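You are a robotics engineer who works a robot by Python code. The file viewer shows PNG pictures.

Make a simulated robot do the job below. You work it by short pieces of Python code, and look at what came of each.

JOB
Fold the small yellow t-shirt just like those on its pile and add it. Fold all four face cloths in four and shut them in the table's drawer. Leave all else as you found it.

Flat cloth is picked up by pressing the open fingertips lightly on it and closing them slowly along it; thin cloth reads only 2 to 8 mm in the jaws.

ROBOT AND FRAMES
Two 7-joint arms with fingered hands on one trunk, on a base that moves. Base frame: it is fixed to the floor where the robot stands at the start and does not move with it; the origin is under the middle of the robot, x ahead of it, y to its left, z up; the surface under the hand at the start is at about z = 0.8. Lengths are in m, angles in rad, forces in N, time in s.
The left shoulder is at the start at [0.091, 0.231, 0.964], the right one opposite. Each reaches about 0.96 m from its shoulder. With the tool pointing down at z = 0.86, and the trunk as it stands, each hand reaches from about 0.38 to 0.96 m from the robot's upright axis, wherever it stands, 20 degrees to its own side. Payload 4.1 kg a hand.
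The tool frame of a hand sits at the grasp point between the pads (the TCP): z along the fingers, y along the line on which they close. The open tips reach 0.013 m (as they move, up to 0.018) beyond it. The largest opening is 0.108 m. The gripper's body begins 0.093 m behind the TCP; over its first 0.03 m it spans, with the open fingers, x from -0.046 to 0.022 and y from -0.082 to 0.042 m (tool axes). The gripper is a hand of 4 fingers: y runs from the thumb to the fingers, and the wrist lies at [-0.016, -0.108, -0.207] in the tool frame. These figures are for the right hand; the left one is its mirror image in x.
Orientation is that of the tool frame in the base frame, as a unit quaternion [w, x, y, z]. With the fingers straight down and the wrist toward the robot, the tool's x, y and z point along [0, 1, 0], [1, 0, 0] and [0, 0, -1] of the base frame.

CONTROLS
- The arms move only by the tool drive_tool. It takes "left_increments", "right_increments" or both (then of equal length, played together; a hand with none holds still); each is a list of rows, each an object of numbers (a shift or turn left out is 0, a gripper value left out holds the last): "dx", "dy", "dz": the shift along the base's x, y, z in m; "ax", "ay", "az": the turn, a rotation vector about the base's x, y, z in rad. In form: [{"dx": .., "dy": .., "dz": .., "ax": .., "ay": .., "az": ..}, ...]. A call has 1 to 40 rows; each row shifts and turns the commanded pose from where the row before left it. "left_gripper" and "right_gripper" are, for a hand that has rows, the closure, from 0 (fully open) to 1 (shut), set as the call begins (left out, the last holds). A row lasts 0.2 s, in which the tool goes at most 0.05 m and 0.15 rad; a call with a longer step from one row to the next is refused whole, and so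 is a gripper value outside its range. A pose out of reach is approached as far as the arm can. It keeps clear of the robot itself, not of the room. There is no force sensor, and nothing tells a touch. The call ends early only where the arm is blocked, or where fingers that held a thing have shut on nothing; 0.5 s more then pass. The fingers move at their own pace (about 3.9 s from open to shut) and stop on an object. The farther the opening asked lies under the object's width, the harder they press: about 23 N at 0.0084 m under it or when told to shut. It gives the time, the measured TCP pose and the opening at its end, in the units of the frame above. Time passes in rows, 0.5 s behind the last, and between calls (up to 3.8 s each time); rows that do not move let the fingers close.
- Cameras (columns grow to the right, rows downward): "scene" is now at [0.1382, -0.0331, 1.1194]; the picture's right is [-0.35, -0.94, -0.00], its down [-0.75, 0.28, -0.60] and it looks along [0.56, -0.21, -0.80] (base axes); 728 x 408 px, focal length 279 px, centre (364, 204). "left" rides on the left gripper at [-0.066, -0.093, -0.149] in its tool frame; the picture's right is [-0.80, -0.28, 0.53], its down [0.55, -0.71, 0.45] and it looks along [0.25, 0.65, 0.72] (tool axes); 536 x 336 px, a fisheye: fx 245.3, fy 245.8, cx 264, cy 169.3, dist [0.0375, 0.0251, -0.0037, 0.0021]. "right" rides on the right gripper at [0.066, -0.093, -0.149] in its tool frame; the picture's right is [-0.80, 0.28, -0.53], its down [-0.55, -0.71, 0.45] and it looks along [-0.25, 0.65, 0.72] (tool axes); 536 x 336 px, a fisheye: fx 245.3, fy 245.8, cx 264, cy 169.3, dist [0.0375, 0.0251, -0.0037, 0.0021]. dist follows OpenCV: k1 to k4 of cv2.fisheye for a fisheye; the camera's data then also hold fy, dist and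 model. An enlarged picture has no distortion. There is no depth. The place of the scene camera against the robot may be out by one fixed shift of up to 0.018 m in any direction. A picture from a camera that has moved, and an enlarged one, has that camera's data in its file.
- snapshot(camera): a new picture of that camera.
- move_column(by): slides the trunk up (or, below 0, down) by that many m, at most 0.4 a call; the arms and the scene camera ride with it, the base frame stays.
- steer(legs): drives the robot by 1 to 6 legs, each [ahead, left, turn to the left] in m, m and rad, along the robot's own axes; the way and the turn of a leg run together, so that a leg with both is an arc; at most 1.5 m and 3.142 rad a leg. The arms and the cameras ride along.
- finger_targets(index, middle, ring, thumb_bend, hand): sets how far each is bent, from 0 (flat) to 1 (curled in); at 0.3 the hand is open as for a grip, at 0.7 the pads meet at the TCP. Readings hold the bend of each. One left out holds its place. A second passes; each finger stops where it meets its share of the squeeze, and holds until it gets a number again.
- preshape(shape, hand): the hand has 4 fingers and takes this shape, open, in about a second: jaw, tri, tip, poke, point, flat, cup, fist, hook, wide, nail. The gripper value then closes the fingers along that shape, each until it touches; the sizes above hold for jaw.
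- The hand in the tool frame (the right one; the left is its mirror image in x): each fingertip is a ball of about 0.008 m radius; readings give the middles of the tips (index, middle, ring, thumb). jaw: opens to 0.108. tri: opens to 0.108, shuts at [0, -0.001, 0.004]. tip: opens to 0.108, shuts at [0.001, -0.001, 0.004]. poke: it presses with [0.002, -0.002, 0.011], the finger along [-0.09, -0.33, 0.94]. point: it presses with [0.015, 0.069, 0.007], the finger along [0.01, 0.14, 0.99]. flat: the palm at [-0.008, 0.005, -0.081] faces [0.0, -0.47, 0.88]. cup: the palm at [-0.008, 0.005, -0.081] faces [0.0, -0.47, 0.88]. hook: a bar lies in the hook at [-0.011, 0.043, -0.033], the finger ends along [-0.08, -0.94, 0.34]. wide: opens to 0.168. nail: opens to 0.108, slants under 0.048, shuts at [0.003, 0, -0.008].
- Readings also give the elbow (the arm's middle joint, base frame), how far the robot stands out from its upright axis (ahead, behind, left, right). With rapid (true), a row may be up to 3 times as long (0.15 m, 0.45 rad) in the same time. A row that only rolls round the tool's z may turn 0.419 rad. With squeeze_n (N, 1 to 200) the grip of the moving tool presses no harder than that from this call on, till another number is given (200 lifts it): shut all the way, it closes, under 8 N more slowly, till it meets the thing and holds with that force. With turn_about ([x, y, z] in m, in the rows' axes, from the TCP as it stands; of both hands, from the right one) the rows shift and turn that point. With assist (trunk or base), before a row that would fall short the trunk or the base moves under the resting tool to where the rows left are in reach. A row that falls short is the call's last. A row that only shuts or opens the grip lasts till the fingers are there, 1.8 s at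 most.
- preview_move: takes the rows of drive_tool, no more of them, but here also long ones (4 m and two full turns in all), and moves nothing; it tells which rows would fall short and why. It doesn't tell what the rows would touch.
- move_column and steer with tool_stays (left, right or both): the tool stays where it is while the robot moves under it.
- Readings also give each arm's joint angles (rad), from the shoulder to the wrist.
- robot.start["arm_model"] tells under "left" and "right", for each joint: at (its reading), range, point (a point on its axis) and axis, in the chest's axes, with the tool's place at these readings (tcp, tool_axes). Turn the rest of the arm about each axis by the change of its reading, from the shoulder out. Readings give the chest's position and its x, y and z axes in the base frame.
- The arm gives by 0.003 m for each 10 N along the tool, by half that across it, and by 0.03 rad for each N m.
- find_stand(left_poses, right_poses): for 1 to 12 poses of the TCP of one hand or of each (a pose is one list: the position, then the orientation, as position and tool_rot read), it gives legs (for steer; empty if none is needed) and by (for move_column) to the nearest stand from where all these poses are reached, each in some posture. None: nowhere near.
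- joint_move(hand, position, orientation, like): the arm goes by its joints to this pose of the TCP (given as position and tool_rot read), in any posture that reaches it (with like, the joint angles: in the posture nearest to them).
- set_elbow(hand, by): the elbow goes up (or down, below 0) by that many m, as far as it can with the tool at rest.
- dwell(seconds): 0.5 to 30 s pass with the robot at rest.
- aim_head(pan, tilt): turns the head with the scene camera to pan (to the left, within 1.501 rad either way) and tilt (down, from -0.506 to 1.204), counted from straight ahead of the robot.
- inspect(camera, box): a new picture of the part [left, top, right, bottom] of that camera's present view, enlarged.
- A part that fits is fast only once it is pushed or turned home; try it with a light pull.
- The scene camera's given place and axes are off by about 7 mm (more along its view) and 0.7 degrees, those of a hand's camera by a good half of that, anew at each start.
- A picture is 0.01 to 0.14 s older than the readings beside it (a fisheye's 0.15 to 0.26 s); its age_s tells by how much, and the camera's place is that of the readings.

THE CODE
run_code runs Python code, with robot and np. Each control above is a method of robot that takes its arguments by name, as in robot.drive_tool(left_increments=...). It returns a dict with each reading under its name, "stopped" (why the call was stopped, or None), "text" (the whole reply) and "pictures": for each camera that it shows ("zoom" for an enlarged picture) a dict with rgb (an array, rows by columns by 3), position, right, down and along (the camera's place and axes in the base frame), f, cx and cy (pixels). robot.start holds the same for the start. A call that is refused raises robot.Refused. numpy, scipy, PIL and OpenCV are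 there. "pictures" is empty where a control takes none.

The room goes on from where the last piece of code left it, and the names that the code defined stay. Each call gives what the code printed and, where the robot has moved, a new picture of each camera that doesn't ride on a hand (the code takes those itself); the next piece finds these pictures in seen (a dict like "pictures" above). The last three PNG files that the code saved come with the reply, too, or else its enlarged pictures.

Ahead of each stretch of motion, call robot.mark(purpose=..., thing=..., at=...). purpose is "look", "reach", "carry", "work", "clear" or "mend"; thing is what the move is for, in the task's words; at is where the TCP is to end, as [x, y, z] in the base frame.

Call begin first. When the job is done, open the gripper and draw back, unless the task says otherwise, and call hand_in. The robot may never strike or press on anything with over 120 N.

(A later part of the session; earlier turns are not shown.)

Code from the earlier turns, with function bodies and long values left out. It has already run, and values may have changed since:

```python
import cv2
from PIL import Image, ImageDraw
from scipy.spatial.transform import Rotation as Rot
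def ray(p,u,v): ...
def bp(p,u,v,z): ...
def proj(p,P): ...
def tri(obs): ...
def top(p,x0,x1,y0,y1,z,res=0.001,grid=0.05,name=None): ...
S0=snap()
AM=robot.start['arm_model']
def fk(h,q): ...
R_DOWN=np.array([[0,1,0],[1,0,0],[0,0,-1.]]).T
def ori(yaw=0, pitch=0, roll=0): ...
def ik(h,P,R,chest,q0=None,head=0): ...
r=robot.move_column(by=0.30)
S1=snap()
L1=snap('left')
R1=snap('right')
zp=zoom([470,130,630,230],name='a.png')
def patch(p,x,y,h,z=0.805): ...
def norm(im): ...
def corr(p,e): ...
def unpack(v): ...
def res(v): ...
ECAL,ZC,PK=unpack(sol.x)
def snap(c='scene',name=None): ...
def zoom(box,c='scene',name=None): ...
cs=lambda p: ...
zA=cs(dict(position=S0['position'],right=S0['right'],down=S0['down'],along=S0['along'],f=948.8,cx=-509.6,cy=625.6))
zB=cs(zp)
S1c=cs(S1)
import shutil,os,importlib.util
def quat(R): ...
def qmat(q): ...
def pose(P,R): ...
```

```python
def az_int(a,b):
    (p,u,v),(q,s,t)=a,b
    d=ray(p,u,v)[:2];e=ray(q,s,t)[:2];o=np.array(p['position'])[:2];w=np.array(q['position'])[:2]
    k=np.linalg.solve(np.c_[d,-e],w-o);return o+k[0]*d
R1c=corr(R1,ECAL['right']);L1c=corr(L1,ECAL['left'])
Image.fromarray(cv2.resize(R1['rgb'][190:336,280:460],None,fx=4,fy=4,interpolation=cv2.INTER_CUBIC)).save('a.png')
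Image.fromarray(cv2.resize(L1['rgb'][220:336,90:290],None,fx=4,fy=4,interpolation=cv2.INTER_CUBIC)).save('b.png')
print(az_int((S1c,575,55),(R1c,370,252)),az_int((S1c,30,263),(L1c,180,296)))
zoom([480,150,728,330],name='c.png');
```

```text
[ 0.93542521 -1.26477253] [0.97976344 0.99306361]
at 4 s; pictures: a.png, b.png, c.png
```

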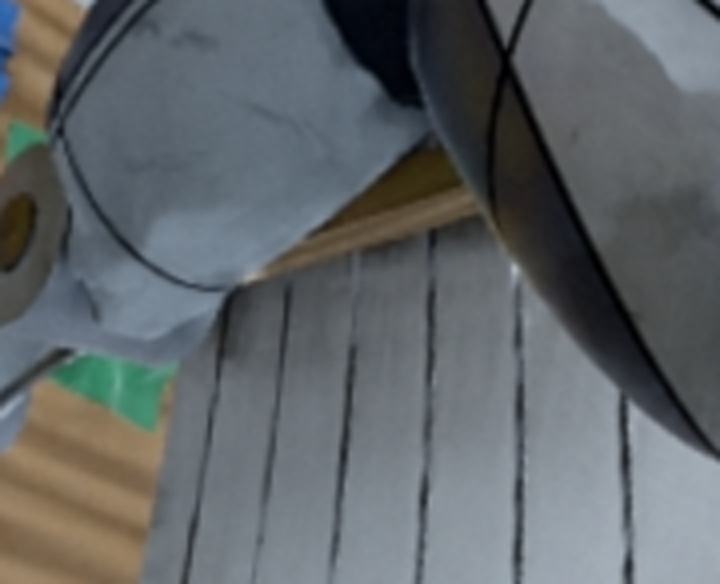

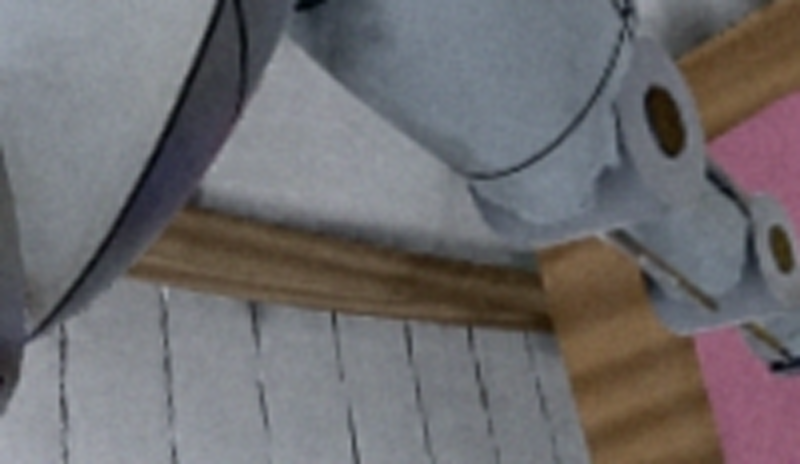

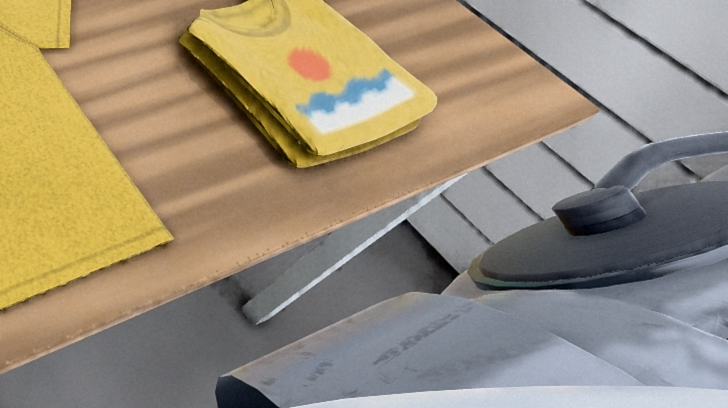

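```python
from scipy.spatial.transform import Slerp
ST={}
def upd(r):
    for k,v in r.items():
        if k not in('pictures',): ST[k]=v
    return r
upd(r)
def cur(h): return np.array(ST[h+'_position']),qmat(ST[h+'_tool_rot'])
def rows_from(seq):
    out=[]
    for (p0,r0),(p1,r1) in zip(seq[:-1],seq[1:]):
        d=np.array(p1)-np.array(p0);a=Rot.from_matrix(r1@r0.T).as_rotvec()
        out.append(dict(zip(['dx','dy','dz','ax','ay','az'],[round(float(x),5) for x in np.r_[d,a]])))
    return out
def prev(L=None,R=None,base=None,dz=0):
    bx,by,bh=ST['robot x, y, heading']
    def tf(w):
        if base is None: return (np.array(w[0],float),w[1])
        Rz=Rot.from_euler('z',bh-base[2]).as_matrix()
        return (Rz@(np.array(w[0],float)-[base[0],base[1],dz])+[bx,by,0],Rz@w[1])
    kw={}
    if L: kw['left_increments']=rows_from([cur('left')]+[tf(w) for w in L])
    if R: kw['right_increments']=rows_from([cur('right')]+[tf(w) for w in R])
    return robot.preview_move(**kw)['text']
print(bp(S1c,480+405*.3407,170+222*.3407,0))
for base,dz in [((0.02,-0.45,0.5),0),((0.02,-0.55,0.7),0),((0.02,-0.55,0.7),-0.1),((0.04,-0.45,0.6),-0.1)]:
    L=[([0.40,-0.25,1.0],ori(60)),([0.33,-0.315,0.815],ori(90)),([0.33,-0.2,1.2],ori(90))]
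    R=[([0.75,-0.35,1.0],ori(60)),([0.77,-0.30,0.815],ori(90)),([0.77,-0.2,1.2],ori(90))]
    print(base,dz,prev(L,R,base,dz))
```

```text
[ 0.32872668 -1.64899594  0.        ]
(0.02, -0.45, 0.5) 0 left hand would fall short: row 2, 3 (row 2: joint 6, 7 at its end (1 is at the shoulder); short by 0.162 m and 0.401 rad; another posture of the arm reaches the last pose; with assist the robot looks for a place from which the rows are in reach)
left fingertips at the last pose, as now bent (base frame): [[0.428, 0.12, 1.198], [0.412, 0.13, 1.198], [0.396, 0.138, 1.202], [0.356, 0.02, 1.199]]
right fingertips at the last pose, as now bent (base frame): [[0.798, -0.084, 1.198], [0.815, -0.092, 1.198], [0.831, -0.101, 1.202], [0.754, -0.198, 1.2]]
(0.02, -0.55, 0.7) 0 left hand would fall short: row 2, 3 (row 2: joint 6, 7 at its end (1 is at the shoulder); short by 0.048 m and 0.122 rad; another posture of the arm reaches the last pose; with assist the robot looks for a place from which the rows are in reach)
left fingertips at the last pose, as now bent (base frame): [[0.508, 0.108, 1.198], [0.494, 0.121, 1.198], [0.48, 0.133, 1.202], [0.417, 0.025, 1.199]]
right fingertips at the last pose, as now bent (base frame): [[0.83, -0.164, 1.198], [0.845, -0.176, 1.198], [0.859, -0.188, 1.202], [0.764, -0.268, 1.2]]
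(0.02, -0.55, 0.7) -0.1 left hand would fall short: row 2, 3 (row 2: joint 6, 7 at its end (1 is at the shoulder); short by 0.067 m and 0.175 rad; another posture of the arm reaches the last pose; with assist the robot looks for a place from which the rows are in reach)
left fingertips at the last pose, as now bent (base frame): [[0.508, 0.108, 1.298], [0.494, 0.121, 1.298], [0.48, 0.133, 1.302], [0.417, 0.025, 1.299]]
right fingertips at the last pose, as now bent (base frame): [[0.83, -0.164, 1.298], [0.845, -0.176, 1.298], [0.859, -0.188, 1.302], [0.764, -0.268, 1.3]]
(0.04, -0.45, 0.6) -0.1 left hand would fall short: row 2, 3 (row 2: joint 6, 7 at its end (1 is at the shoulder); short by 0.153 m and 0.384 rad; another posture of the arm reaches the last pose; with assist the robot looks for a place from which the rows are in reach)
left fingertips at the last pose, as now bent (base frame): [[0.422, 0.087, 1.298], [0.406, 0.099, 1.298], [0.392, 0.109, 1.302], [0.339, -0.004, 1.299]]
right fingertips at the last pose, as now bent (base frame): [[0.769, -0.152, 1.298], [0.786, -0.162, 1.298], [0.8, -0.172, 1.302], [0.714, -0.261, 1.3]]
at 4 s; pictures: scene
```

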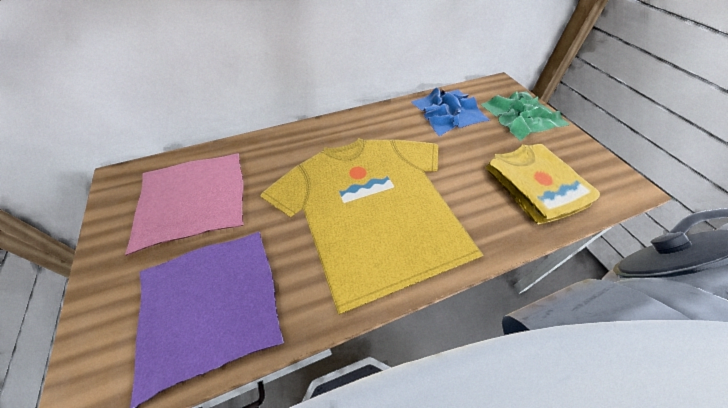

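```python
def rodr(a,t):
    K=np.array([[0,-a[2],a[1]],[a[2],0,-a[0]],[-a[1],a[0],0]]);return np.eye(3)+np.sin(t)*K+(1-np.cos(t))*K@K
MOD={h:(np.array([np.array(a)/np.linalg.norm(a) for a in AM[h]['axis']]),np.array(AM[h]['point']),np.array(AM[h]['at']),np.array(AM[h]['tcp']),np.array(AM[h]['tool_axes']).T,np.array(AM[h]['range'])) for h in AM}
def fkj(h,q):
    A,Pt,at,tcp,TA,rg=MOD[h];R=np.eye(3);t=np.zeros(3);ax=[];pts=[]
    for i in range(7):
        ax.append(R@A[i]);pts.append(R@Pt[i]+t);Ri=rodr(A[i],q[i]-at[i]);t=R@(Pt[i]-Ri@Pt[i])+t;R=R@Ri
    p=R@tcp+t;ax=np.array(ax);pts=np.array(pts)
    return p,R@TA,np.r_[np.cross(ax,p-pts).T,ax.T],pts
def ik2(h,P,R,base,cz,q0,n=60,k=0.15):
    Rz=Rot.from_euler('z',-base[2]).as_matrix();P=Rz@(np.array(P)-[base[0],base[1],cz]);R=Rz@R
    rg=MOD[h][5];q=np.array(q0,float)
    for i in range(n):
        p,r,J,pts=fkj(h,q);e=np.r_[P-p,Rot.from_matrix(R@r.T).as_rotvec()]
        W=np.array([1,1,1,.3,.3,.3]);Jw=J*W[:,None];ew=e*W
        Ji=Jw.T@np.linalg.inv(Jw@Jw.T+1e-4*np.eye(6))
        g=np.exp(-(q-rg[:,0])/0.25)-np.exp(-(rg[:,1]-q)/0.25)
        dq=Ji@ew+(np.eye(7)-Ji@Jw)@(g*(k*3 if i<n-6 else 0))
        m=np.abs(dq).max()
        q=np.clip(q+dq*min(1,0.4/max(m,1e-9)),rg[:,0],rg[:,1])
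    mar=np.minimum(q-rg[:,0],rg[:,1]-q)
    return q,np.linalg.norm(ew),mar.min(),int(mar.argmin())+1,Rz.T@pts[3]+[base[0],base[1],cz]
qA=np.array([0.6,1.1,-0.3,1.8,1.4,-1.5,1.0]);qB=np.array([0.6,1.1,-0.3,1.8,1.4-np.pi,1.5,1.0-np.pi])
for base in [(0.02,-0.35,0.35),(0.02,-0.45,0.55),(0.02,-0.55,0.75),(0.0,-0.62,0.8),(0.02,-0.65,0.95)]:
  for cz in [1.24,1.36]:
    s=''
    for h,P in [('left',[0.33,-0.315,0.815]),('right',[0.77,-0.30,0.815])]:
        for q0 in (qA,qB):
            q,e,m,j,el=ik2(h,P,ori(90),base,cz,q0);s+=f' | {h[0]} e{e:.3f} m{m:.2f} j{j} el{el[2]:.2f}'
    print(base,cz,s)
```

```text
(0.02, -0.35, 0.35) 1.24  | l e0.206 m0.00 j7 el1.23 | l e0.000 m0.23 j2 el1.22 | r e0.000 m0.98 j6 el1.08 | r e0.513 m0.00 j7 el1.10
(0.02, -0.35, 0.35) 1.36  | l e0.000 m0.01 j2 el1.02 | l e0.000 m0.20 j2 el1.21 | r e0.000 m0.76 j4 el1.16 | r e0.607 m0.00 j4 el1.22
(0.02, -0.45, 0.55) 1.24  | l e0.124 m0.00 j6 el1.07 | l e0.000 m0.31 j2 el1.23 | r e0.000 m1.04 j6 el1.07 | r e0.416 m0.00 j7 el1.07
(0.02, -0.45, 0.55) 1.36  | l e0.000 m0.11 j2 el1.00 | l e0.000 m0.28 j2 el1.22 | r e0.000 m0.91 j4 el1.15 | r e0.511 m0.00 j7 el1.21
(0.02, -0.55, 0.75) 1.24  | l e0.024 m0.00 j6 el1.09 | l e0.000 m0.40 j2 el1.25 | r e0.000 m1.08 j6 el1.07 | r e0.371 m0.00 j7 el1.07
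(0.02, -0.55, 0.75) 1.36  | l e0.000 m0.19 j2 el0.99 | l e0.000 m0.36 j2 el1.24 | r e0.000 m0.93 j4 el1.15 | r e0.591 m0.00 j4 el1.22
(0.0, -0.62, 0.8) 1.24  | l e0.000 m0.09 j7 el1.13 | l e0.000 m0.51 j2 el1.25 | r e0.000 m1.05 j4 el1.08 | r e0.463 m0.00 j7 el1.11
(0.0, -0.62, 0.8) 1.36  | l e0.000 m0.26 j6 el0.99 | l e0.000 m0.44 j2 el1.25 | r e0.001 m0.33 j4 el1.19 | r e0.579 m0.00 j4 el1.27
(0.02, -0.65, 0.95) 1.24  | l e0.000 m0.19 j7 el1.14 | l e0.000 m0.47 j2 el1.25 | r e0.000 m1.11 j6 el1.07 | r e0.351 m0.00 j7 el1.08
(0.02, -0.65, 0.95) 1.36  | l e0.000 m0.27 j6 el1.00 | l e0.000 m0.40 j2 el1.24 | r e0.000 m0.85 j4 el1.15 | r e0.582 m0.00 j4 el1.24
at 4 s; pictures: none, as the robot has not moved
```

```python
def short(t): return ' / '.join(l[:230] for l in t.split('\n') if 'fingertips at' not in l)
for base,dz in [((-0.02,-0.58,0.8),0),((-0.02,-0.58,0.8),0.06),((-0.02,-0.62,0.85),0),((0.0,-0.65,0.9),0),((0.0,-0.65,0.9),0.06)]:
    L=[([0.36,-0.22,1.0],ori(75)),([0.335,-0.315,0.86],ori(90)),([0.335,-0.315,0.815],ori(90)),([0.345,-0.22,1.0],ori(88)),([0.38,-0.10,1.22],ori(60))]
    R=[([0.73,-0.38,1.0],ori(75)),([0.752,-0.30,0.86],ori(90)),([0.752,-0.30,0.815],ori(90)),([0.762,-0.22,1.0],ori(88)),([0.74,-0.31,1.22],ori(60))]
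    print(base,dz,short(prev(L,R,base,dz)))
```

```text
(-0.02, -0.58, 0.8) 0 every row is in reach
(-0.02, -0.58, 0.8) 0.06 every row is in reach
(-0.02, -0.62, 0.85) 0 every row is in reach
(0.0, -0.65, 0.9) 0 every row is in reach
(0.0, -0.65, 0.9) 0.06 every row is in reach
at 4 s; pictures: scene
```

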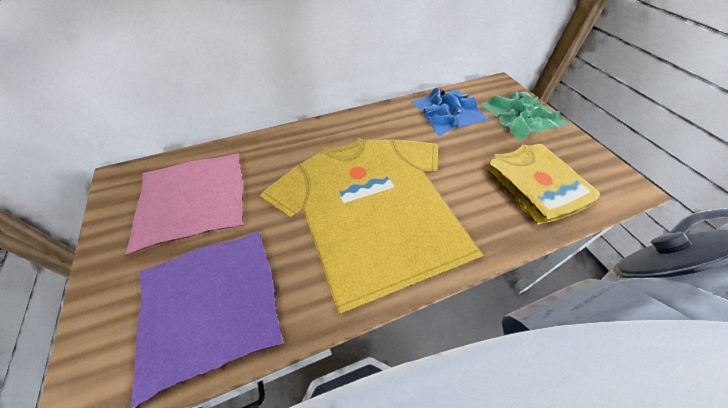

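```python
def leg_to(x,y,th,frm=None):
    bx,by,bh=frm if frm is not None else ST['robot x, y, heading'];t=th-bh
    d=Rot.from_euler('z',-bh).as_matrix()[:2,:2]@np.array([x-bx,y-by])
    V=np.eye(2) if abs(t)<1e-3 else np.array([[np.sin(t),-(1-np.cos(t))],[1-np.cos(t),np.sin(t)]])/t
    a=np.linalg.solve(V,d);return [float(a[0]),float(a[1]),float(t)]
def brief(r=None):
    print('t',ST['clock'],'stopped',ST['stopped'],'base',ST['robot x, y, heading'],'chest z',ST['chest position'][2])
    for h in('left','right'):
        p,R=cur(h);e=Rot.from_matrix(R@R_DOWN.T).as_euler('ZYX',degrees=True)
        print(' ',h,p,'ypr',np.round([e[0],-e[1],e[2]],1),'w',ST[h+'_grip_width'],'bend',ST[h+'_bend'],'q',np.round(ST[h+'_joint angles'],2).tolist())
robot.mark(purpose='reach',thing='the small yellow t-shirt',at=[0.64,-0.56,1.31])
lg=leg_to(-0.02,-0.60,0.83);print(lg)
upd(robot.steer(legs=[lg]));brief();print(ST['stands out'])
S2=snap();top(S2,0.2,1.1,-1.1,0.6,0.805,res=0.00125,name='c.png');
```

```text
[-0.2681289576093164, -0.5552092205736624, 0.831]
t 8.2 stopped None base [-0.0201, -0.6025, 0.837] chest z 1.2381
  left [ 0.3926 -0.0663  1.3207] ypr [47.8 -0.1  0.2] w 0.1077 bend [0.3, 0.3, 0.3, 0.3] q [1.78, 0.81, -1.06, 1.74, 1.32, -1.68, 1.28]
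  right [ 0.6436 -0.5563  1.3127] ypr [47.8  0.   0.3] w 0.108 bend [0.3, 0.3, 0.3, 0.3] q [0.37, 1.72, 0.38, 2.12, 1.7, -1.6, 0.7]
[0.75, 0.29, 0.43, 0.69]
at 8 s; pictures: scene, c.png
```

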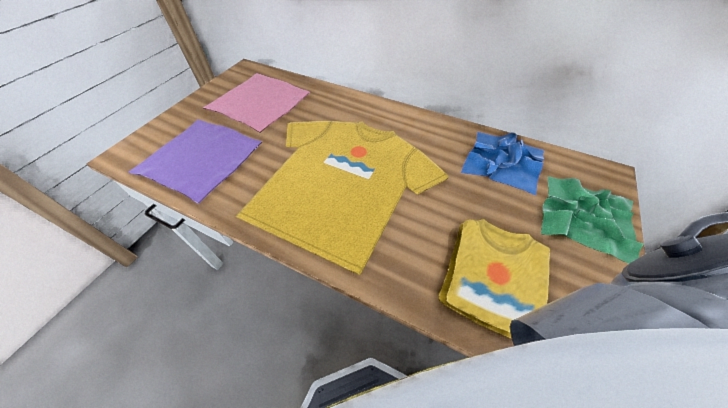

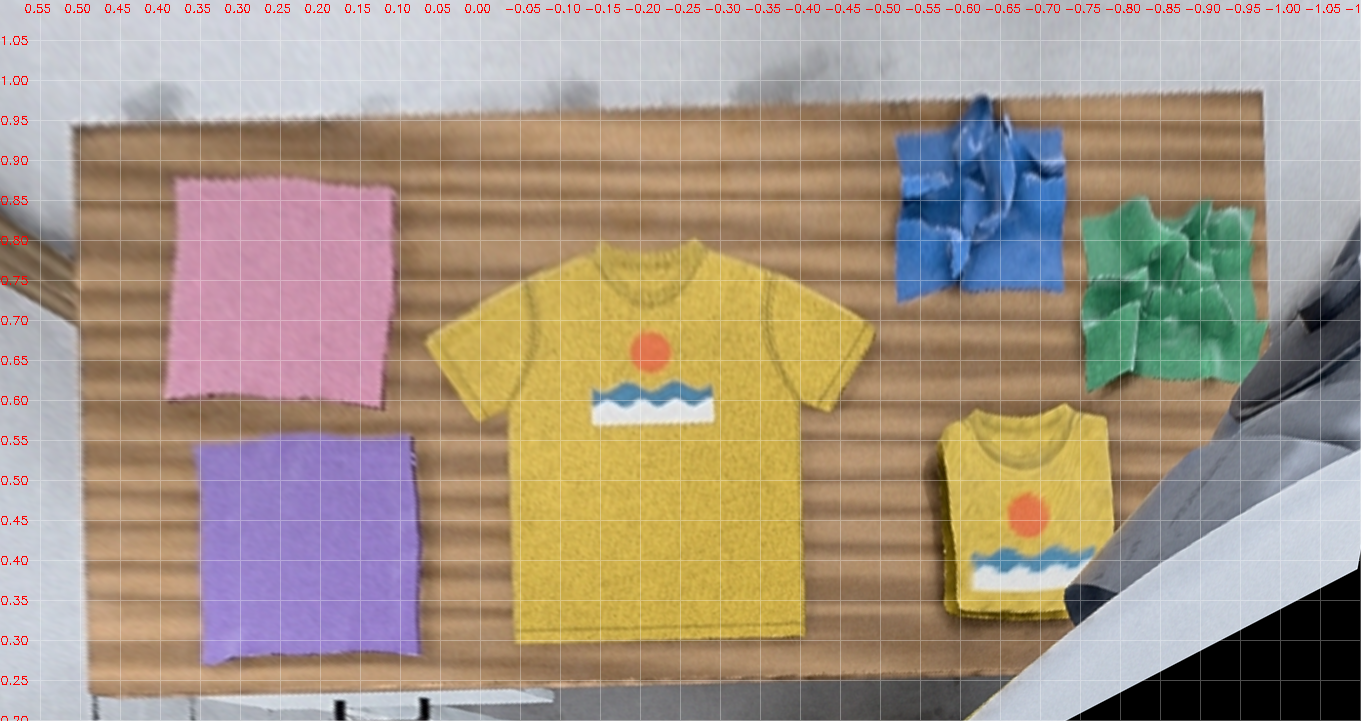

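```python
from scipy.interpolate import PchipInterpolator,CubicSpline
zd2=zoom([90,150,290,262]);zp2=zoom([400,200,620,340])
CMD={}
def start_pose(h,use):
    return CMD[h] if (use and h in CMD) else cur(h)
def make(paths,v=0.04,w=0.12,ease=0.3,use=False,n=None):
    seqs={h:[start_pose(h,use)]+[(np.array(p,float),R) for p,R in W] for h,W in paths.items()}
    m=len(next(iter(seqs.values())))
    c=[max(max(np.linalg.norm(s[i+1][0]-s[i][0])/v,Rot.from_matrix(s[i+1][1]@s[i][1].T).magnitude()/w,1e-3) for s in seqs.values()) for i in range(m-1)]
    T=np.r_[0,np.cumsum(c)]
    N=n or max(1,int(np.ceil(T[-1]*(1+ease*0.5))))
    while True:
        u=np.linspace(0,1,N+1);u=(1-ease)*u+ease*(3*u**2-2*u**3);t=np.clip(u*T[-1],0,T[-1])
        out={};ok=True
        for h,s in seqs.items():
            P=PchipInterpolator(T,np.array([a for a,b in s]))(t);Rs=Slerp(T,Rot.from_matrix([b for a,b in s]))(t).as_matrix()
            out[h]=rows_from(list(zip(P,Rs)))
            for r_ in out[h]:
                if np.linalg.norm([r_['dx'],r_['dy'],r_['dz']])>0.0495 or np.linalg.norm([r_['ax'],r_['ay'],r_['az']])>0.148: ok=False
        if ok: return out,{h:s[-1] for h,s in seqs.items()}
        N+=1
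def go(L=None,R=None,lg=None,rg=None,v=0.04,w=0.12,ease=0.3,use=False,n=None,dry=False,pad=0,check=True,**kw):
    paths={h:W for h,W in(('left',L),('right',R)) if W}
    rows,end=make(paths,v,w,ease,use,n)
    for h in rows: rows[h]+= [{'dx':0.0}]*pad
    N=len(next(iter(rows.values())))
    if check or dry:
        k=int(np.ceil(N/40));pr={}
        for h in rows:
            p,Rm=start_pose(h,use);seq=[(p,Rm)]
            for i,r_ in enumerate(rows[h]):
                p=p+[r_.get('dx',0),r_.get('dy',0),r_.get('dz',0)];Rm=Rot.from_rotvec([r_.get('ax',0),r_.get('ay',0),r_.get('az',0)]).as_matrix()@Rm
                if (i+1)%k==0 or i==N-1: seq.append((p,Rm))
            pr[h+'_increments']=rows_from(seq)
        t=short(robot.preview_move(**pr)['text'])
        if dry: print(N,'rows:',t);return
        if 'every row is in reach' not in t: raise RuntimeError(t)
    for i in range(0,N,40):
        a={h+'_increments':rows[h][i:i+40] for h in rows}
        if i==0:
            if lg is not None:a['left_gripper']=lg
            if rg is not None:a['right_gripper']=rg
        r_=upd(robot.drive_tool(**a,**kw))
        if r_['stopped']:
            print('STOPPED',r_['stopped']);CMD.clear();return r_
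    CMD.update(end);return r_
def tips(h):
    p,R=cur(h);return (R@np.array(ST[h+'_fingertips']).T).T+p
# shirt axes
c_hem=np.array([0.302,-0.2215]);c_neck=np.array([0.80,-0.207]);ua=(c_neck-c_hem)/np.linalg.norm(c_neck-c_hem);va=np.array([-ua[1],ua[0]])
PL=c_hem+ua*0.032-va*0.094;PR=c_hem+ua*0.455-va*0.094;print(PL,PR,np.degrees(np.arctan2(ua[1],ua[0])))
Y1=91.7
robot.mark(purpose='reach',thing='the small yellow t-shirt',at=[*PR,0.835])
r=go(L=[([0.36,-0.24,1.0],ori(78)),([*PL,0.835],ori(Y1))],R=[([0.735,-0.37,1.0],ori(78)),([*PR,0.835],ori(Y1))],lg=0.45,rg=0.45)
brief();print(ST['left_fingertips'],ST['right_fingertips']);print(tips('left').round(4),tips('right').round(4));print(r['pictures'].keys())
snap('left','a.png');snap('right','b.png');
```

```text
[ 0.33672223 -0.31452885] [ 0.75954304 -0.3022178 ] 1.6677794178135301
t 12.7 stopped None base [-0.0201, -0.6025, 0.837] chest z 1.2373
  left [ 0.3341 -0.3133  0.8353] ypr [91.6  0.1  0.1] w 0.0594 bend [0.48, 0.48, 0.48, 0.48] q [1.43, 0.16, -1.81, 1.98, 1.07, -1.82, 2.98]
  right [ 0.7578 -0.3018  0.8358] ypr [91.5  0.1 -0.2] w 0.0594 bend [0.48, 0.48, 0.48, 0.48] q [0.73, 0.84, -0.61, 1.25, 1.36, -1.01, -0.52]
[[-0.0078, 0.0369, 0.0036], [0.0104, 0.0379, 0.0039], [0.027, 0.0382, -0.0005], [0.0034, -0.0379, 0.003]] [[0.0079, 0.0371, 0.003], [-0.0104, 0.0379, 0.0045], [-0.0271, 0.0382, -0.0004], [-0.0036, -0.0371, 0.0036]]
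[[ 0.3409 -0.2762  0.8318]
 [ 0.3226 -0.2757  0.8315]
 [ 0.306  -0.2759  0.8359]
 [ 0.3318 -0.3513  0.8322]] [[ 0.749  -0.2649  0.8328]
 [ 0.7672 -0.2636  0.8314]
 [ 0.7839 -0.2629  0.8364]
 [ 0.7624 -0.3388  0.8321]]
dict_keys([])
at 13 s; pictures: scene, a.png, b.png
```

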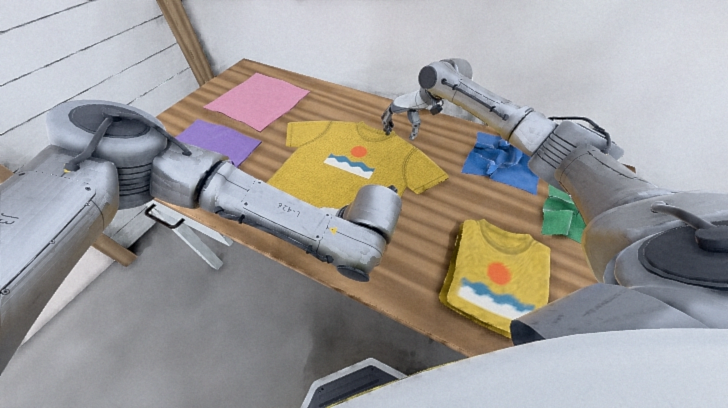

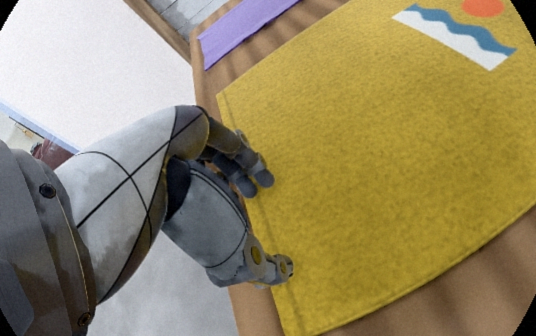

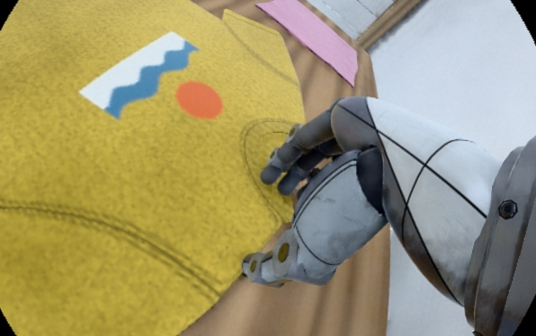

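```python
def top2(p,x0,x1,y0,y1,z=0.805,res=0.0005,pts=(),name=None,grid=0.05):
    im=top(p,x0,x1,y0,y1,z,res,grid)
    for P in pts: cv2.circle(im,(int((y1-P[1])/res),int((x1-P[0])/res)),max(2,int(0.008/res)),(255,0,0),1)
    if name: Image.fromarray(im).save(name)
    return im
La=snap('left');Ra=snap('right')
top2(La,0.22,0.7,-0.5,0.05,pts=tips('left'),name='a.png',res=0.0007);top2(Ra,0.5,0.9,-0.52,0.05,pts=tips('right'),name='b.png',res=0.0007)
print(tri([(Ra,199,100),(La,482,3),(S2,358,151.5)]));print(tri([(Ra,80,91),(La,491,70)]),tri([(Ra,171,32),(La,392,17)]))
```

```text
(array([ 0.65917605, -0.21049795,  0.80556776]), [array([-0.6,  0. ]), array([1. , 0.5]), array([-0.4, -0.3])])
(array([ 0.57277587, -0.28746882,  0.80505343]), [array([-1.2,  1.5]), array([-1. , -1.5])]) (array([ 0.5689396 , -0.13833649,  0.80472135]), [array([-0.5,  0.6]), array([-0.4, -0.6])])
at 13 s; pictures: a.png, b.png
```

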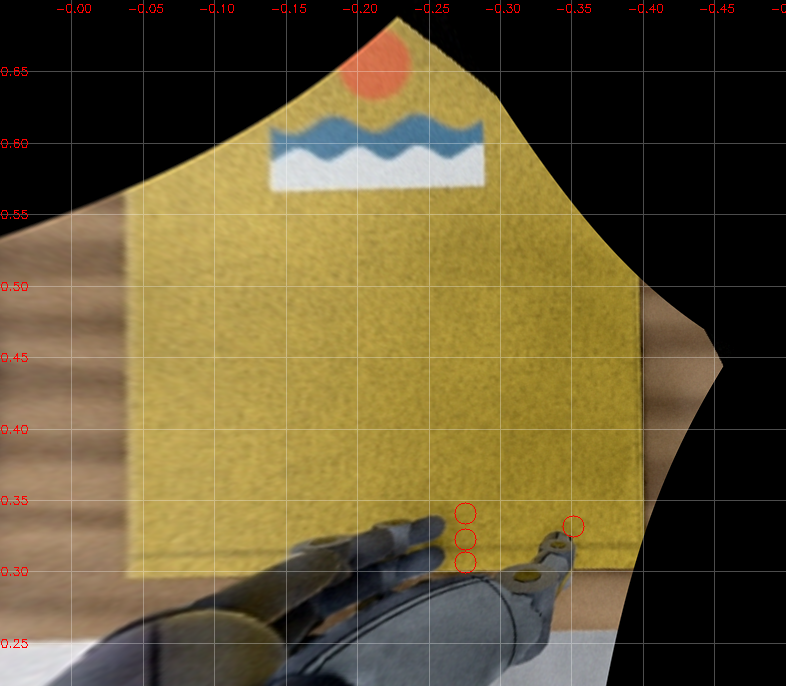

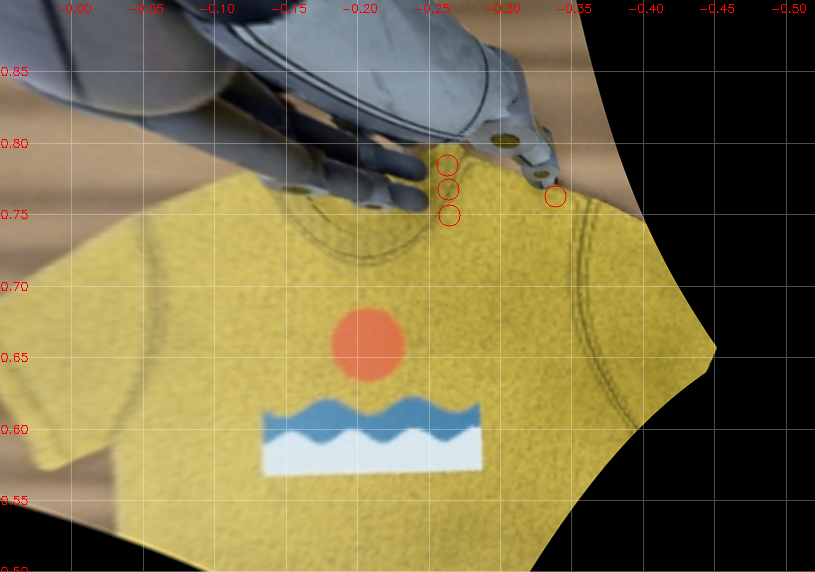

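```python
PL=np.array([0.335,-0.3135]);PR=np.array([0.751,-0.302])
robot.mark(purpose='reach',thing='the small yellow t-shirt',at=[*PR,0.813])
r=go(L=[([*PL,0.813],ori(91))],R=[([*PR,0.813],ori(91))],v=0.008)
brief();print(ST['left_fingertips'],ST['right_fingertips']);print(tips('left').round(4),tips('right').round(4))
snap('left','a.png');snap('right','b.png');
```

```text
t 14.0 stopped None base [-0.0201, -0.6025, 0.837] chest z 1.2375
  left [ 0.3355 -0.3136  0.8144] ypr [91.1  0.1  0.2] w 0.0594 bend [0.48, 0.48, 0.48, 0.48] q [1.4, 0.14, -1.84, 1.94, 1.03, -1.8, 2.96]
  right [ 0.7504 -0.3024  0.8147] ypr [91.   0.2 -0.1] w 0.0594 bend [0.48, 0.48, 0.48, 0.48] q [0.7, 0.82, -0.61, 1.25, 1.34, -0.98, -0.52]
[[-0.0078, 0.0369, 0.0036], [0.0104, 0.0379, 0.0039], [0.027, 0.0382, -0.0005], [0.0034, -0.0379, 0.003]] [[0.0079, 0.0371, 0.003], [-0.0104, 0.0379, 0.0045], [-0.0271, 0.0382, -0.0004], [-0.0036, -0.0371, 0.0036]]
[[ 0.3425 -0.2765  0.8108]
 [ 0.3243 -0.2759  0.8106]
 [ 0.3077 -0.2759  0.8151]
 [ 0.3328 -0.3516  0.8113]] [[ 0.7418 -0.2654  0.8118]
 [ 0.7601 -0.2643  0.8104]
 [ 0.7768 -0.2637  0.8153]
 [ 0.7547 -0.3394  0.811 ]]
at 14 s; pictures: scene, a.png, b.png
```

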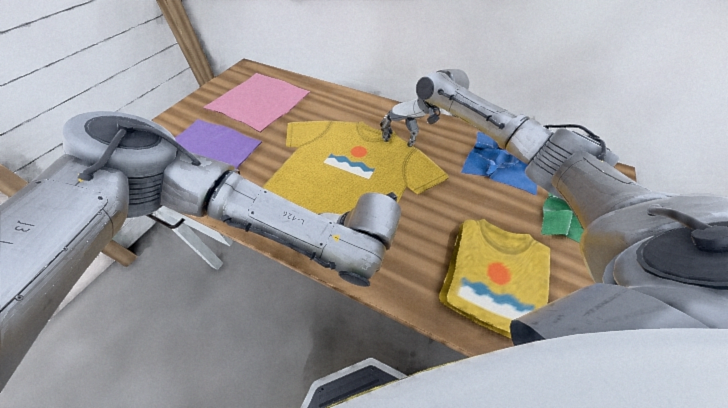

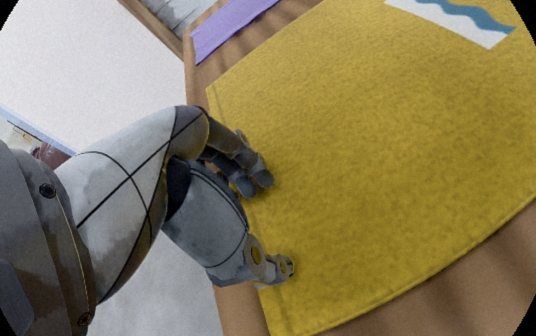

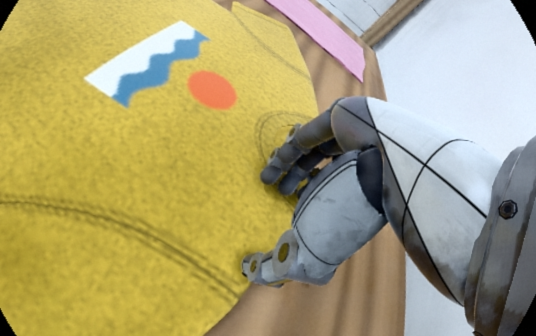

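```python
r=upd(robot.drive_tool(left_increments=[{'dz':-0.002}],right_increments=[{'dz':-0.002}]))
brief();print(ST['left_fingertips'],ST['right_fingertips']);print(tips('left').round(4),tips('right').round(4))
```

```text
t 14.6 stopped None base [-0.0201, -0.6025, 0.837] chest z 1.2375
  left [ 0.3354 -0.3131  0.8137] ypr [91.1  0.3 -0. ] w 0.0594 bend [0.48, 0.48, 0.48, 0.48] q [1.4, 0.14, -1.85, 1.94, 1.03, -1.8, 2.97]
  right [ 0.7507 -0.3019  0.8141] ypr [91.   0.3 -0.1] w 0.0594 bend [0.48, 0.48, 0.48, 0.48] q [0.71, 0.82, -0.61, 1.24, 1.34, -0.97, -0.52]
[[-0.0089, 0.0375, 0.0036], [0.0104, 0.0372, 0.0048], [0.027, 0.0382, -0.0005], [0.0034, -0.0379, 0.003]] [[0.0079, 0.0371, 0.003], [-0.0102, 0.0377, 0.0033], [-0.0271, 0.0382, -0.0004], [-0.0036, -0.0371, 0.0036]]
[[ 0.3435 -0.2754  0.8103]
 [ 0.3243 -0.2761  0.8091]
 [ 0.3076 -0.2755  0.8144]
 [ 0.3328 -0.351   0.8105]] [[ 0.7421 -0.2649  0.8113]
 [ 0.7602 -0.264   0.811 ]
 [ 0.7771 -0.2632  0.8148]
 [ 0.755  -0.3389  0.8103]]
at 15 s; pictures: scene
```

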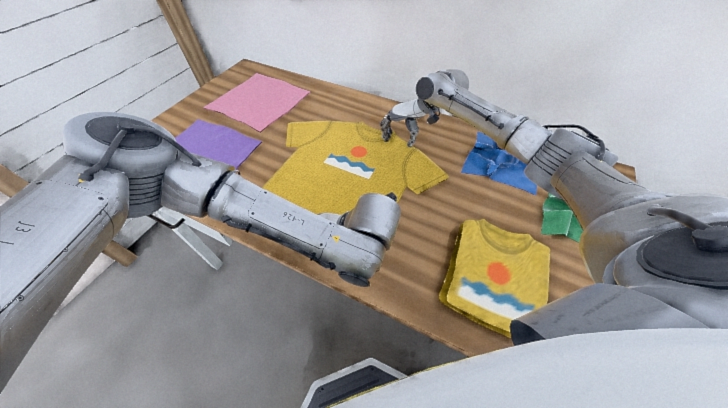

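```python
robot.mark(purpose='work',thing='the small yellow t-shirt',at=[*PR,0.813])
Z=[{'dx':0.0}]
r=upd(robot.drive_tool(left_increments=Z*11,right_increments=Z*11,left_gripper=1,right_gripper=1))
brief();print(ST['left_fingertips'],ST['right_fingertips']);print(tips('left').round(4),tips('right').round(4))
zoom([170,110,370,300],'left','a.png');zoom([170,110,370,300],'right','b.png');zoom([280,90,480,202],name='c.png');
```

```text
t 20.1 stopped None base [-0.0201, -0.6025, 0.837] chest z 1.2374
  left [ 0.3355 -0.3143  0.8146] ypr [91.1 -0.2 -0.1] w 0.0 bend [0.69, 0.7, 0.71, 0.7] q [1.4, 0.14, -1.84, 1.94, 1.03, -1.79, 2.96]
  right [ 0.751  -0.3023  0.8149] ypr [91.  -0.  -0.1] w 0.0 bend [0.7, 0.71, 0.72, 0.7] q [0.71, 0.82, -0.61, 1.24, 1.34, -0.98, -0.52]
[[-0.008, 0.0031, 0.0055], [0.01, 0.0062, 0.0057], [0.0264, 0.0016, 0.0006], [0.0002, -0.0123, 0.0035]] [[0.0101, 0.0008, 0.0042], [-0.0104, 0.0048, 0.0048], [-0.027, 0.0006, 0.0008], [0.0002, -0.011, 0.0038]]
[[ 0.3434 -0.3111  0.8091]
 [ 0.3254 -0.3083  0.8089]
 [ 0.3091 -0.3132  0.8139]
 [ 0.3356 -0.3266  0.8111]] [[ 0.7409 -0.3017  0.8107]
 [ 0.7613 -0.2973  0.8101]
 [ 0.778  -0.3012  0.8142]
 [ 0.751  -0.3133  0.8111]]
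at 20 s; pictures: scene, a.png, b.png, c.png
```

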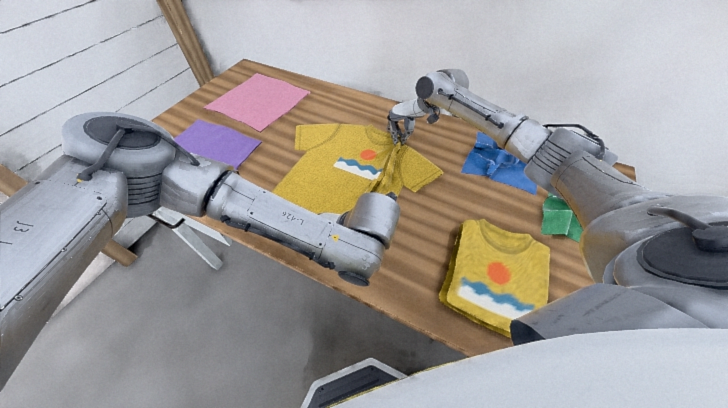

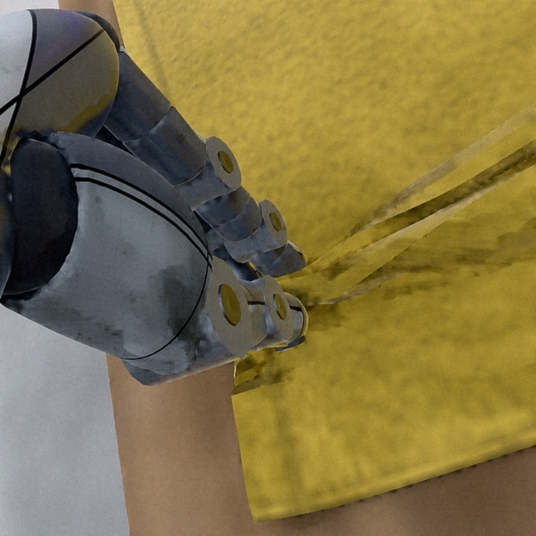

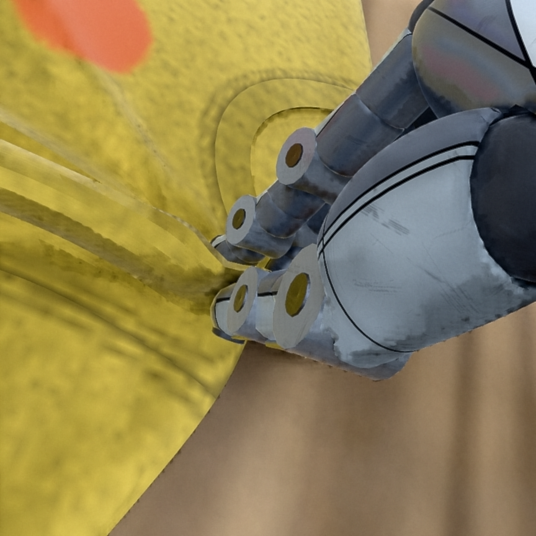

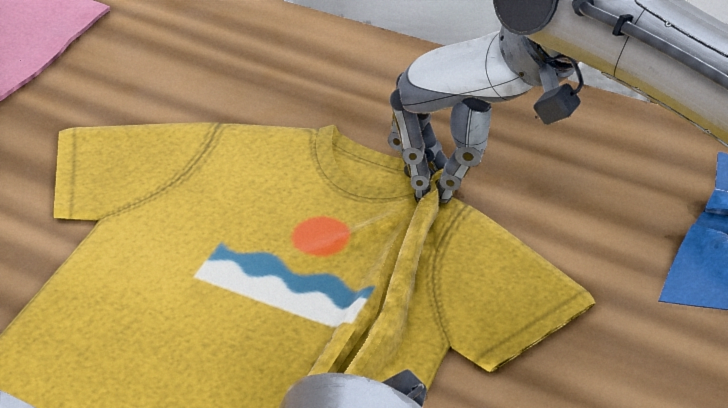

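```python
def pair(c,ang,d,z,pitch=0,splay=0,zl=0,zr=0):
    # hands side by side; ang = facing direction (deg); returns left, right poses
    a=np.radians(ang);l=np.array([-np.sin(a),np.cos(a)]);c=np.array(c,float)
    return (np.r_[c+l*d/2,z+zl],ori(ang-splay,pitch)),(np.r_[c-l*d/2,z+zr],ori(ang+splay,pitch))
def gop(W,**kw): return go(L=[w[0] for w in W],R=[w[1] for w in W],**kw)
C=(PL+PR)/2;D=np.linalg.norm(PL-PR);print(C,D)
robot.mark(purpose='work',thing='the small yellow t-shirt',at=[0.76,-0.26,0.98])
r=gop([pair(C+[0,0.004],91,D,0.85),pair(C+[0.012,0.05],88,D+0.002,0.99)],v=0.025)
brief()
snap('left','a.png');snap('right','b.png');zoom([240,60,500,260],name='c.png');
```

```text
[ 0.543   -0.30775] 0.4161589239701583
t 22.4 stopped None base [-0.0201, -0.6025, 0.837] chest z 1.2389
  left [ 0.3467 -0.2495  0.9867] ypr [88.1 -0.1 -0.1] w 0.0 bend [0.69, 0.7, 0.71, 0.7] q [1.69, 0.41, -1.64, 2.15, 1.26, -1.8, 2.79]
  right [ 0.7638 -0.2648  0.9866] ypr [88.1 -0.2  0.6] w 0.0 bend [0.7, 0.7, 0.72, 0.7] q [0.92, 0.9, -0.57, 1.33, 1.36, -1.2, -0.3]
at 23 s; pictures: scene, a.png, b.png, c.png
```

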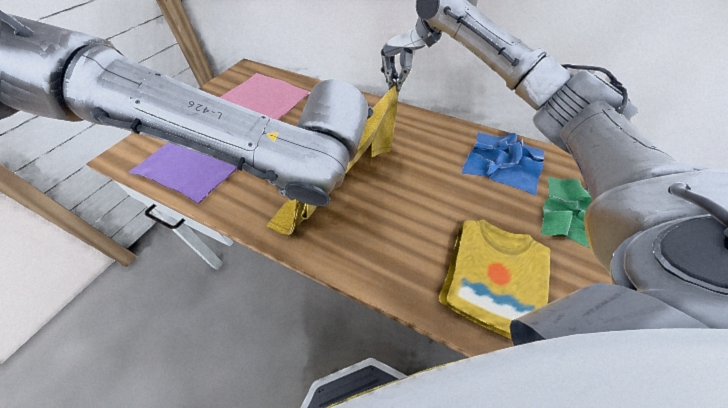

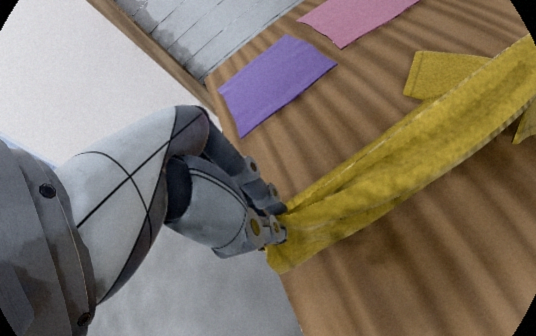

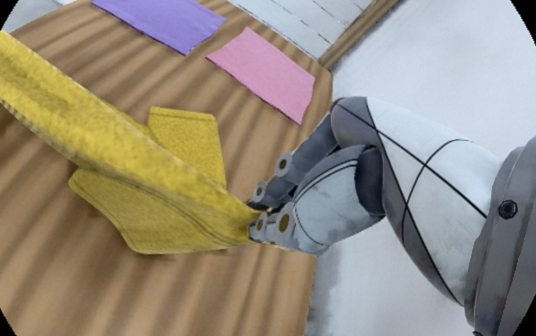

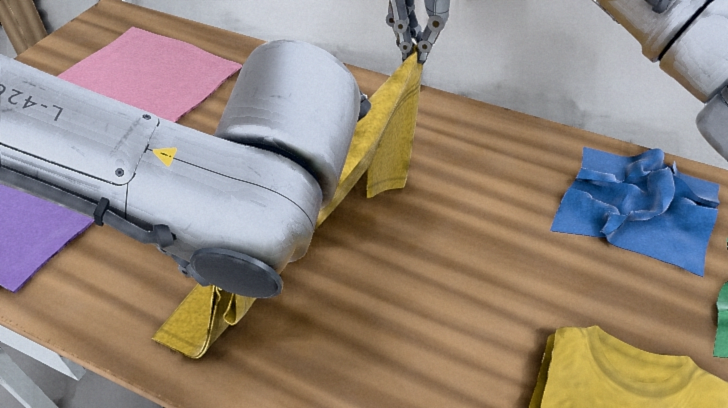

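```python
b=np.array(ST['robot x, y, heading']);hd=np.degrees(b[2])
cc=b[:2]+0.52*np.array([np.cos(b[2]),np.sin(b[2])])
D=0.418
W=[pair([0.53,-0.22],83,D,1.15),pair([0.44,-0.21],66,D,1.235),pair(cc,hd,D,1.25)]
gop(W,dry=True,v=0.035,w=0.07)
Wl=[pair([0.37,-0.25],1.5,D,1.22),pair([0.55,-0.25],1.5,D,1.0),pair([0.72,-0.25],1.5,D,0.83,pitch=15)]
print(short(prev([w[0] for w in Wl],[w[1] for w in Wl],(-0.10,-0.25,0.026))))
```

```text
16 rows: every row is in reach
left hand would fall short: row 1, 2 (row 1: joint 4, 6 at its end (1 is at the shoulder); short by 0.18 m and 0.384 rad; another posture of the arm reaches the last pose; with assist the robot looks for a place from which the row / right hand would fall short: row 1, 2 (row 1: joint 4, 6 at its end (1 is at the shoulder); short by 0.047 m and 0.087 rad; another posture of the arm reaches the last pose; with assist the robot looks for a place from which the r
at 23 s; pictures: scene
```

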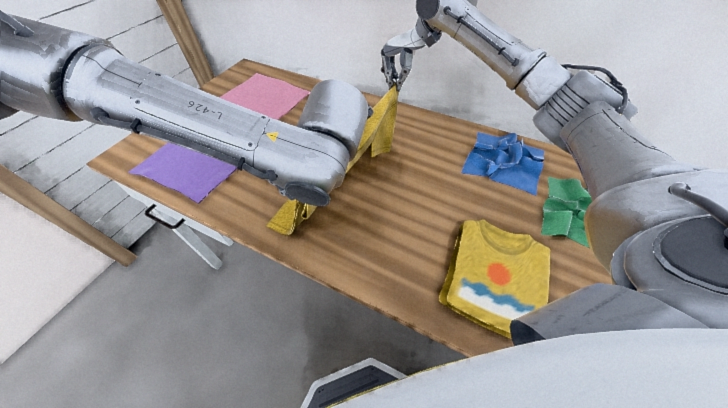

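```python
b=np.array(ST['robot x, y, heading'])
def rel(fw,z,pitch): 
    return pair(b[:2]+fw*np.array([np.cos(b[2]),np.sin(b[2])]),hd,D,z,pitch=pitch)
for f0,f1,pt in [(0.50,0.84,20),(0.54,0.88,20),(0.50,0.84,30),(0.46,0.80,30)]:
    W2=[pair([0.53,-0.22],83,D,1.15),pair([0.44,-0.21],66,D,1.235,pitch=pt/2),rel(f0,1.24,pt),rel(f0,1.18,pt),rel((f0+f1)/2,1.0,pt),rel(f1,0.83,20)]
    print(f0,f1,pt,short(prev([w[0] for w in W2],[w[1] for w in W2])))
```

```text
0.5 0.84 20 left hand would fall short: row 3, 4, 5 (row 3: joint 4 at its end (1 is at the shoulder); short by 0.082 m and 0.297 rad; another posture of the arm reaches the last pose; with assist the robot looks for a place from which the ro / right hand would fall short: row 3, 4, 5 (row 3: joint 4, 6 at its end (1 is at the shoulder); short by 0.054 m and 0.105 rad; another posture of the arm reaches the last pose; with assist the robot looks for a place from which th
0.54 0.88 20 left hand would fall short: row 3, 4, 5 (row 3: joint 4, 6 at its end (1 is at the shoulder); short by 0.06 m and 0.244 rad; another posture of the arm reaches the last pose; with assist the robot looks for a place from which the  / right hand would fall short: row 3, 4 (row 3: joint 4, 6 at its end (1 is at the shoulder); short by 0.019 m and 0.052 rad; another posture of the arm reaches the last pose; with assist the robot looks for a place from which the r
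0.5 0.84 30 left hand would fall short: row 3, 4, 5 (row 3: joint 4 at its end (1 is at the shoulder); short by 0.094 m and 0.419 rad; another posture of the arm reaches the last pose; with assist the robot looks for a place from which the ro / right hand would fall short: row 3, 4, 5 (row 3: joint 4 at its end (1 is at the shoulder); short by 0.075 m and 0.175 rad; another posture of the arm reaches the last pose; with assist the robot looks for a place from which the r
0.46 0.8 30 left hand would fall short: row 3, 4, 5 (row 3: joint 4 at its end (1 is at the shoulder); short by 0.115 m and 0.401 rad; another posture of the arm reaches the last pose; with assist the robot looks for a place from which the ro / right hand would fall short: row 3, 4, 5 (row 3: joint 4, 6 at its end (1 is at the shoulder); short by 0.106 m and 0.192 rad; another posture of the arm reaches the last pose; with assist the robot looks for a place from which th
at 23 s; pictures: scene
```

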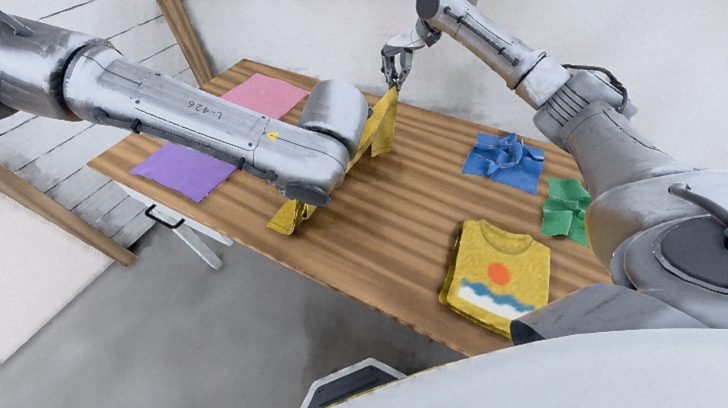

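```python
W=[pair([0.53,-0.22],83,D,1.15),pair([0.45,-0.20],66,D,1.23),rel(0.55,1.24,0)]
W2=W+[rel(0.55,1.17,0),rel(0.63,1.08,0),rel(0.72,0.99,0),rel(0.88,0.83,12)]
t=short(prev([w[0] for w in W2],[w[1] for w in W2]));print(t)
assert 'every row' in t
robot.mark(purpose='work',thing='the small yellow t-shirt',at=W[-1][1][0].tolist())
gop(W,v=0.035,w=0.07);brief()
snap('left','a.png');snap('right','b.png');
```

```text
every row is in reach
t 27.8 stopped None base [-0.0201, -0.6025, 0.837] chest z 1.239
  left [ 0.1915 -0.0552  1.24  ] ypr [48.1  0.3 -0. ] w 0.0 bend [0.68, 0.7, 0.71, 0.7] q [1.87, 1.43, -1.39, 2.39, 1.42, -1.35, 1.43]
  right [ 0.5022 -0.3346  1.2409] ypr [48.1  0.2 -0.4] w 0.0 bend [0.69, 0.7, 0.72, 0.7] q [1.33, 1.21, -0.69, 2.37, 1.35, -1.77, 1.36]
at 29 s; pictures: scene, a.png, b.png
```

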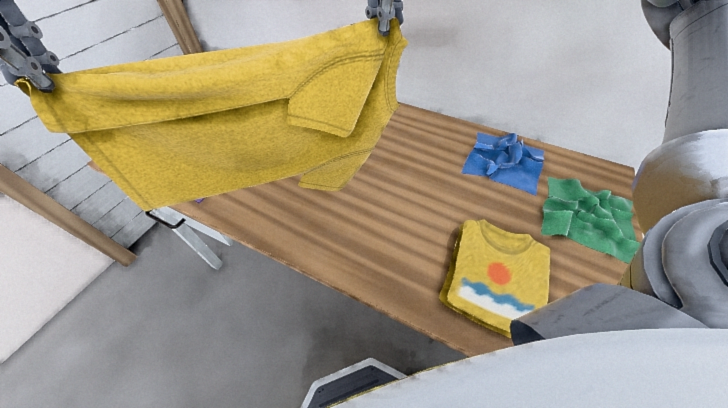

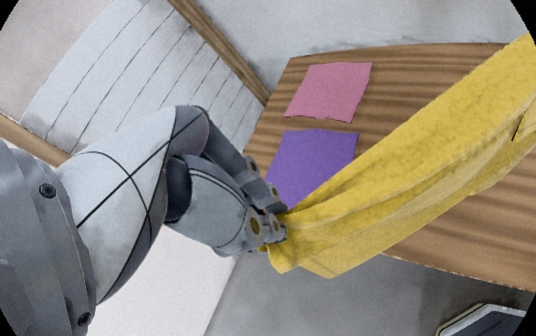

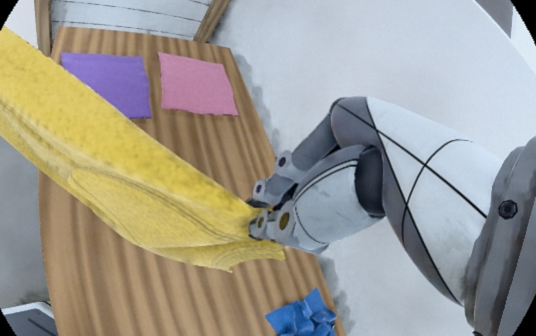

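```python
robot.mark(purpose='work',thing='the small yellow t-shirt',at=[0.385,-0.45,1.24])
upd(robot.steer(legs=[leg_to(-0.17,-0.26,0.026)]));upd(robot.aim_head(pan=0.0,tilt=0.85));brief();CMD.clear()
S3=snap();snap('left','a.png');snap('right','b.png');
```

```text
t 33.4 stopped None base [-0.1695, -0.2595, 0.044] chest z 1.239
  left [ 0.3658 -0.0274  1.24  ] ypr [ 2.8  0.2 -0. ] w 0.0 bend [0.67, 0.7, 0.71, 0.7] q [1.87, 1.43, -1.39, 2.39, 1.42, -1.35, 1.43]
  right [ 0.3857 -0.4446  1.2408] ypr [ 2.9  0.1 -0.4] w 0.0 bend [0.69, 0.7, 0.72, 0.7] q [1.33, 1.21, -0.69, 2.37, 1.35, -1.77, 1.36]
at 33 s; pictures: scene, a.png, b.png
```

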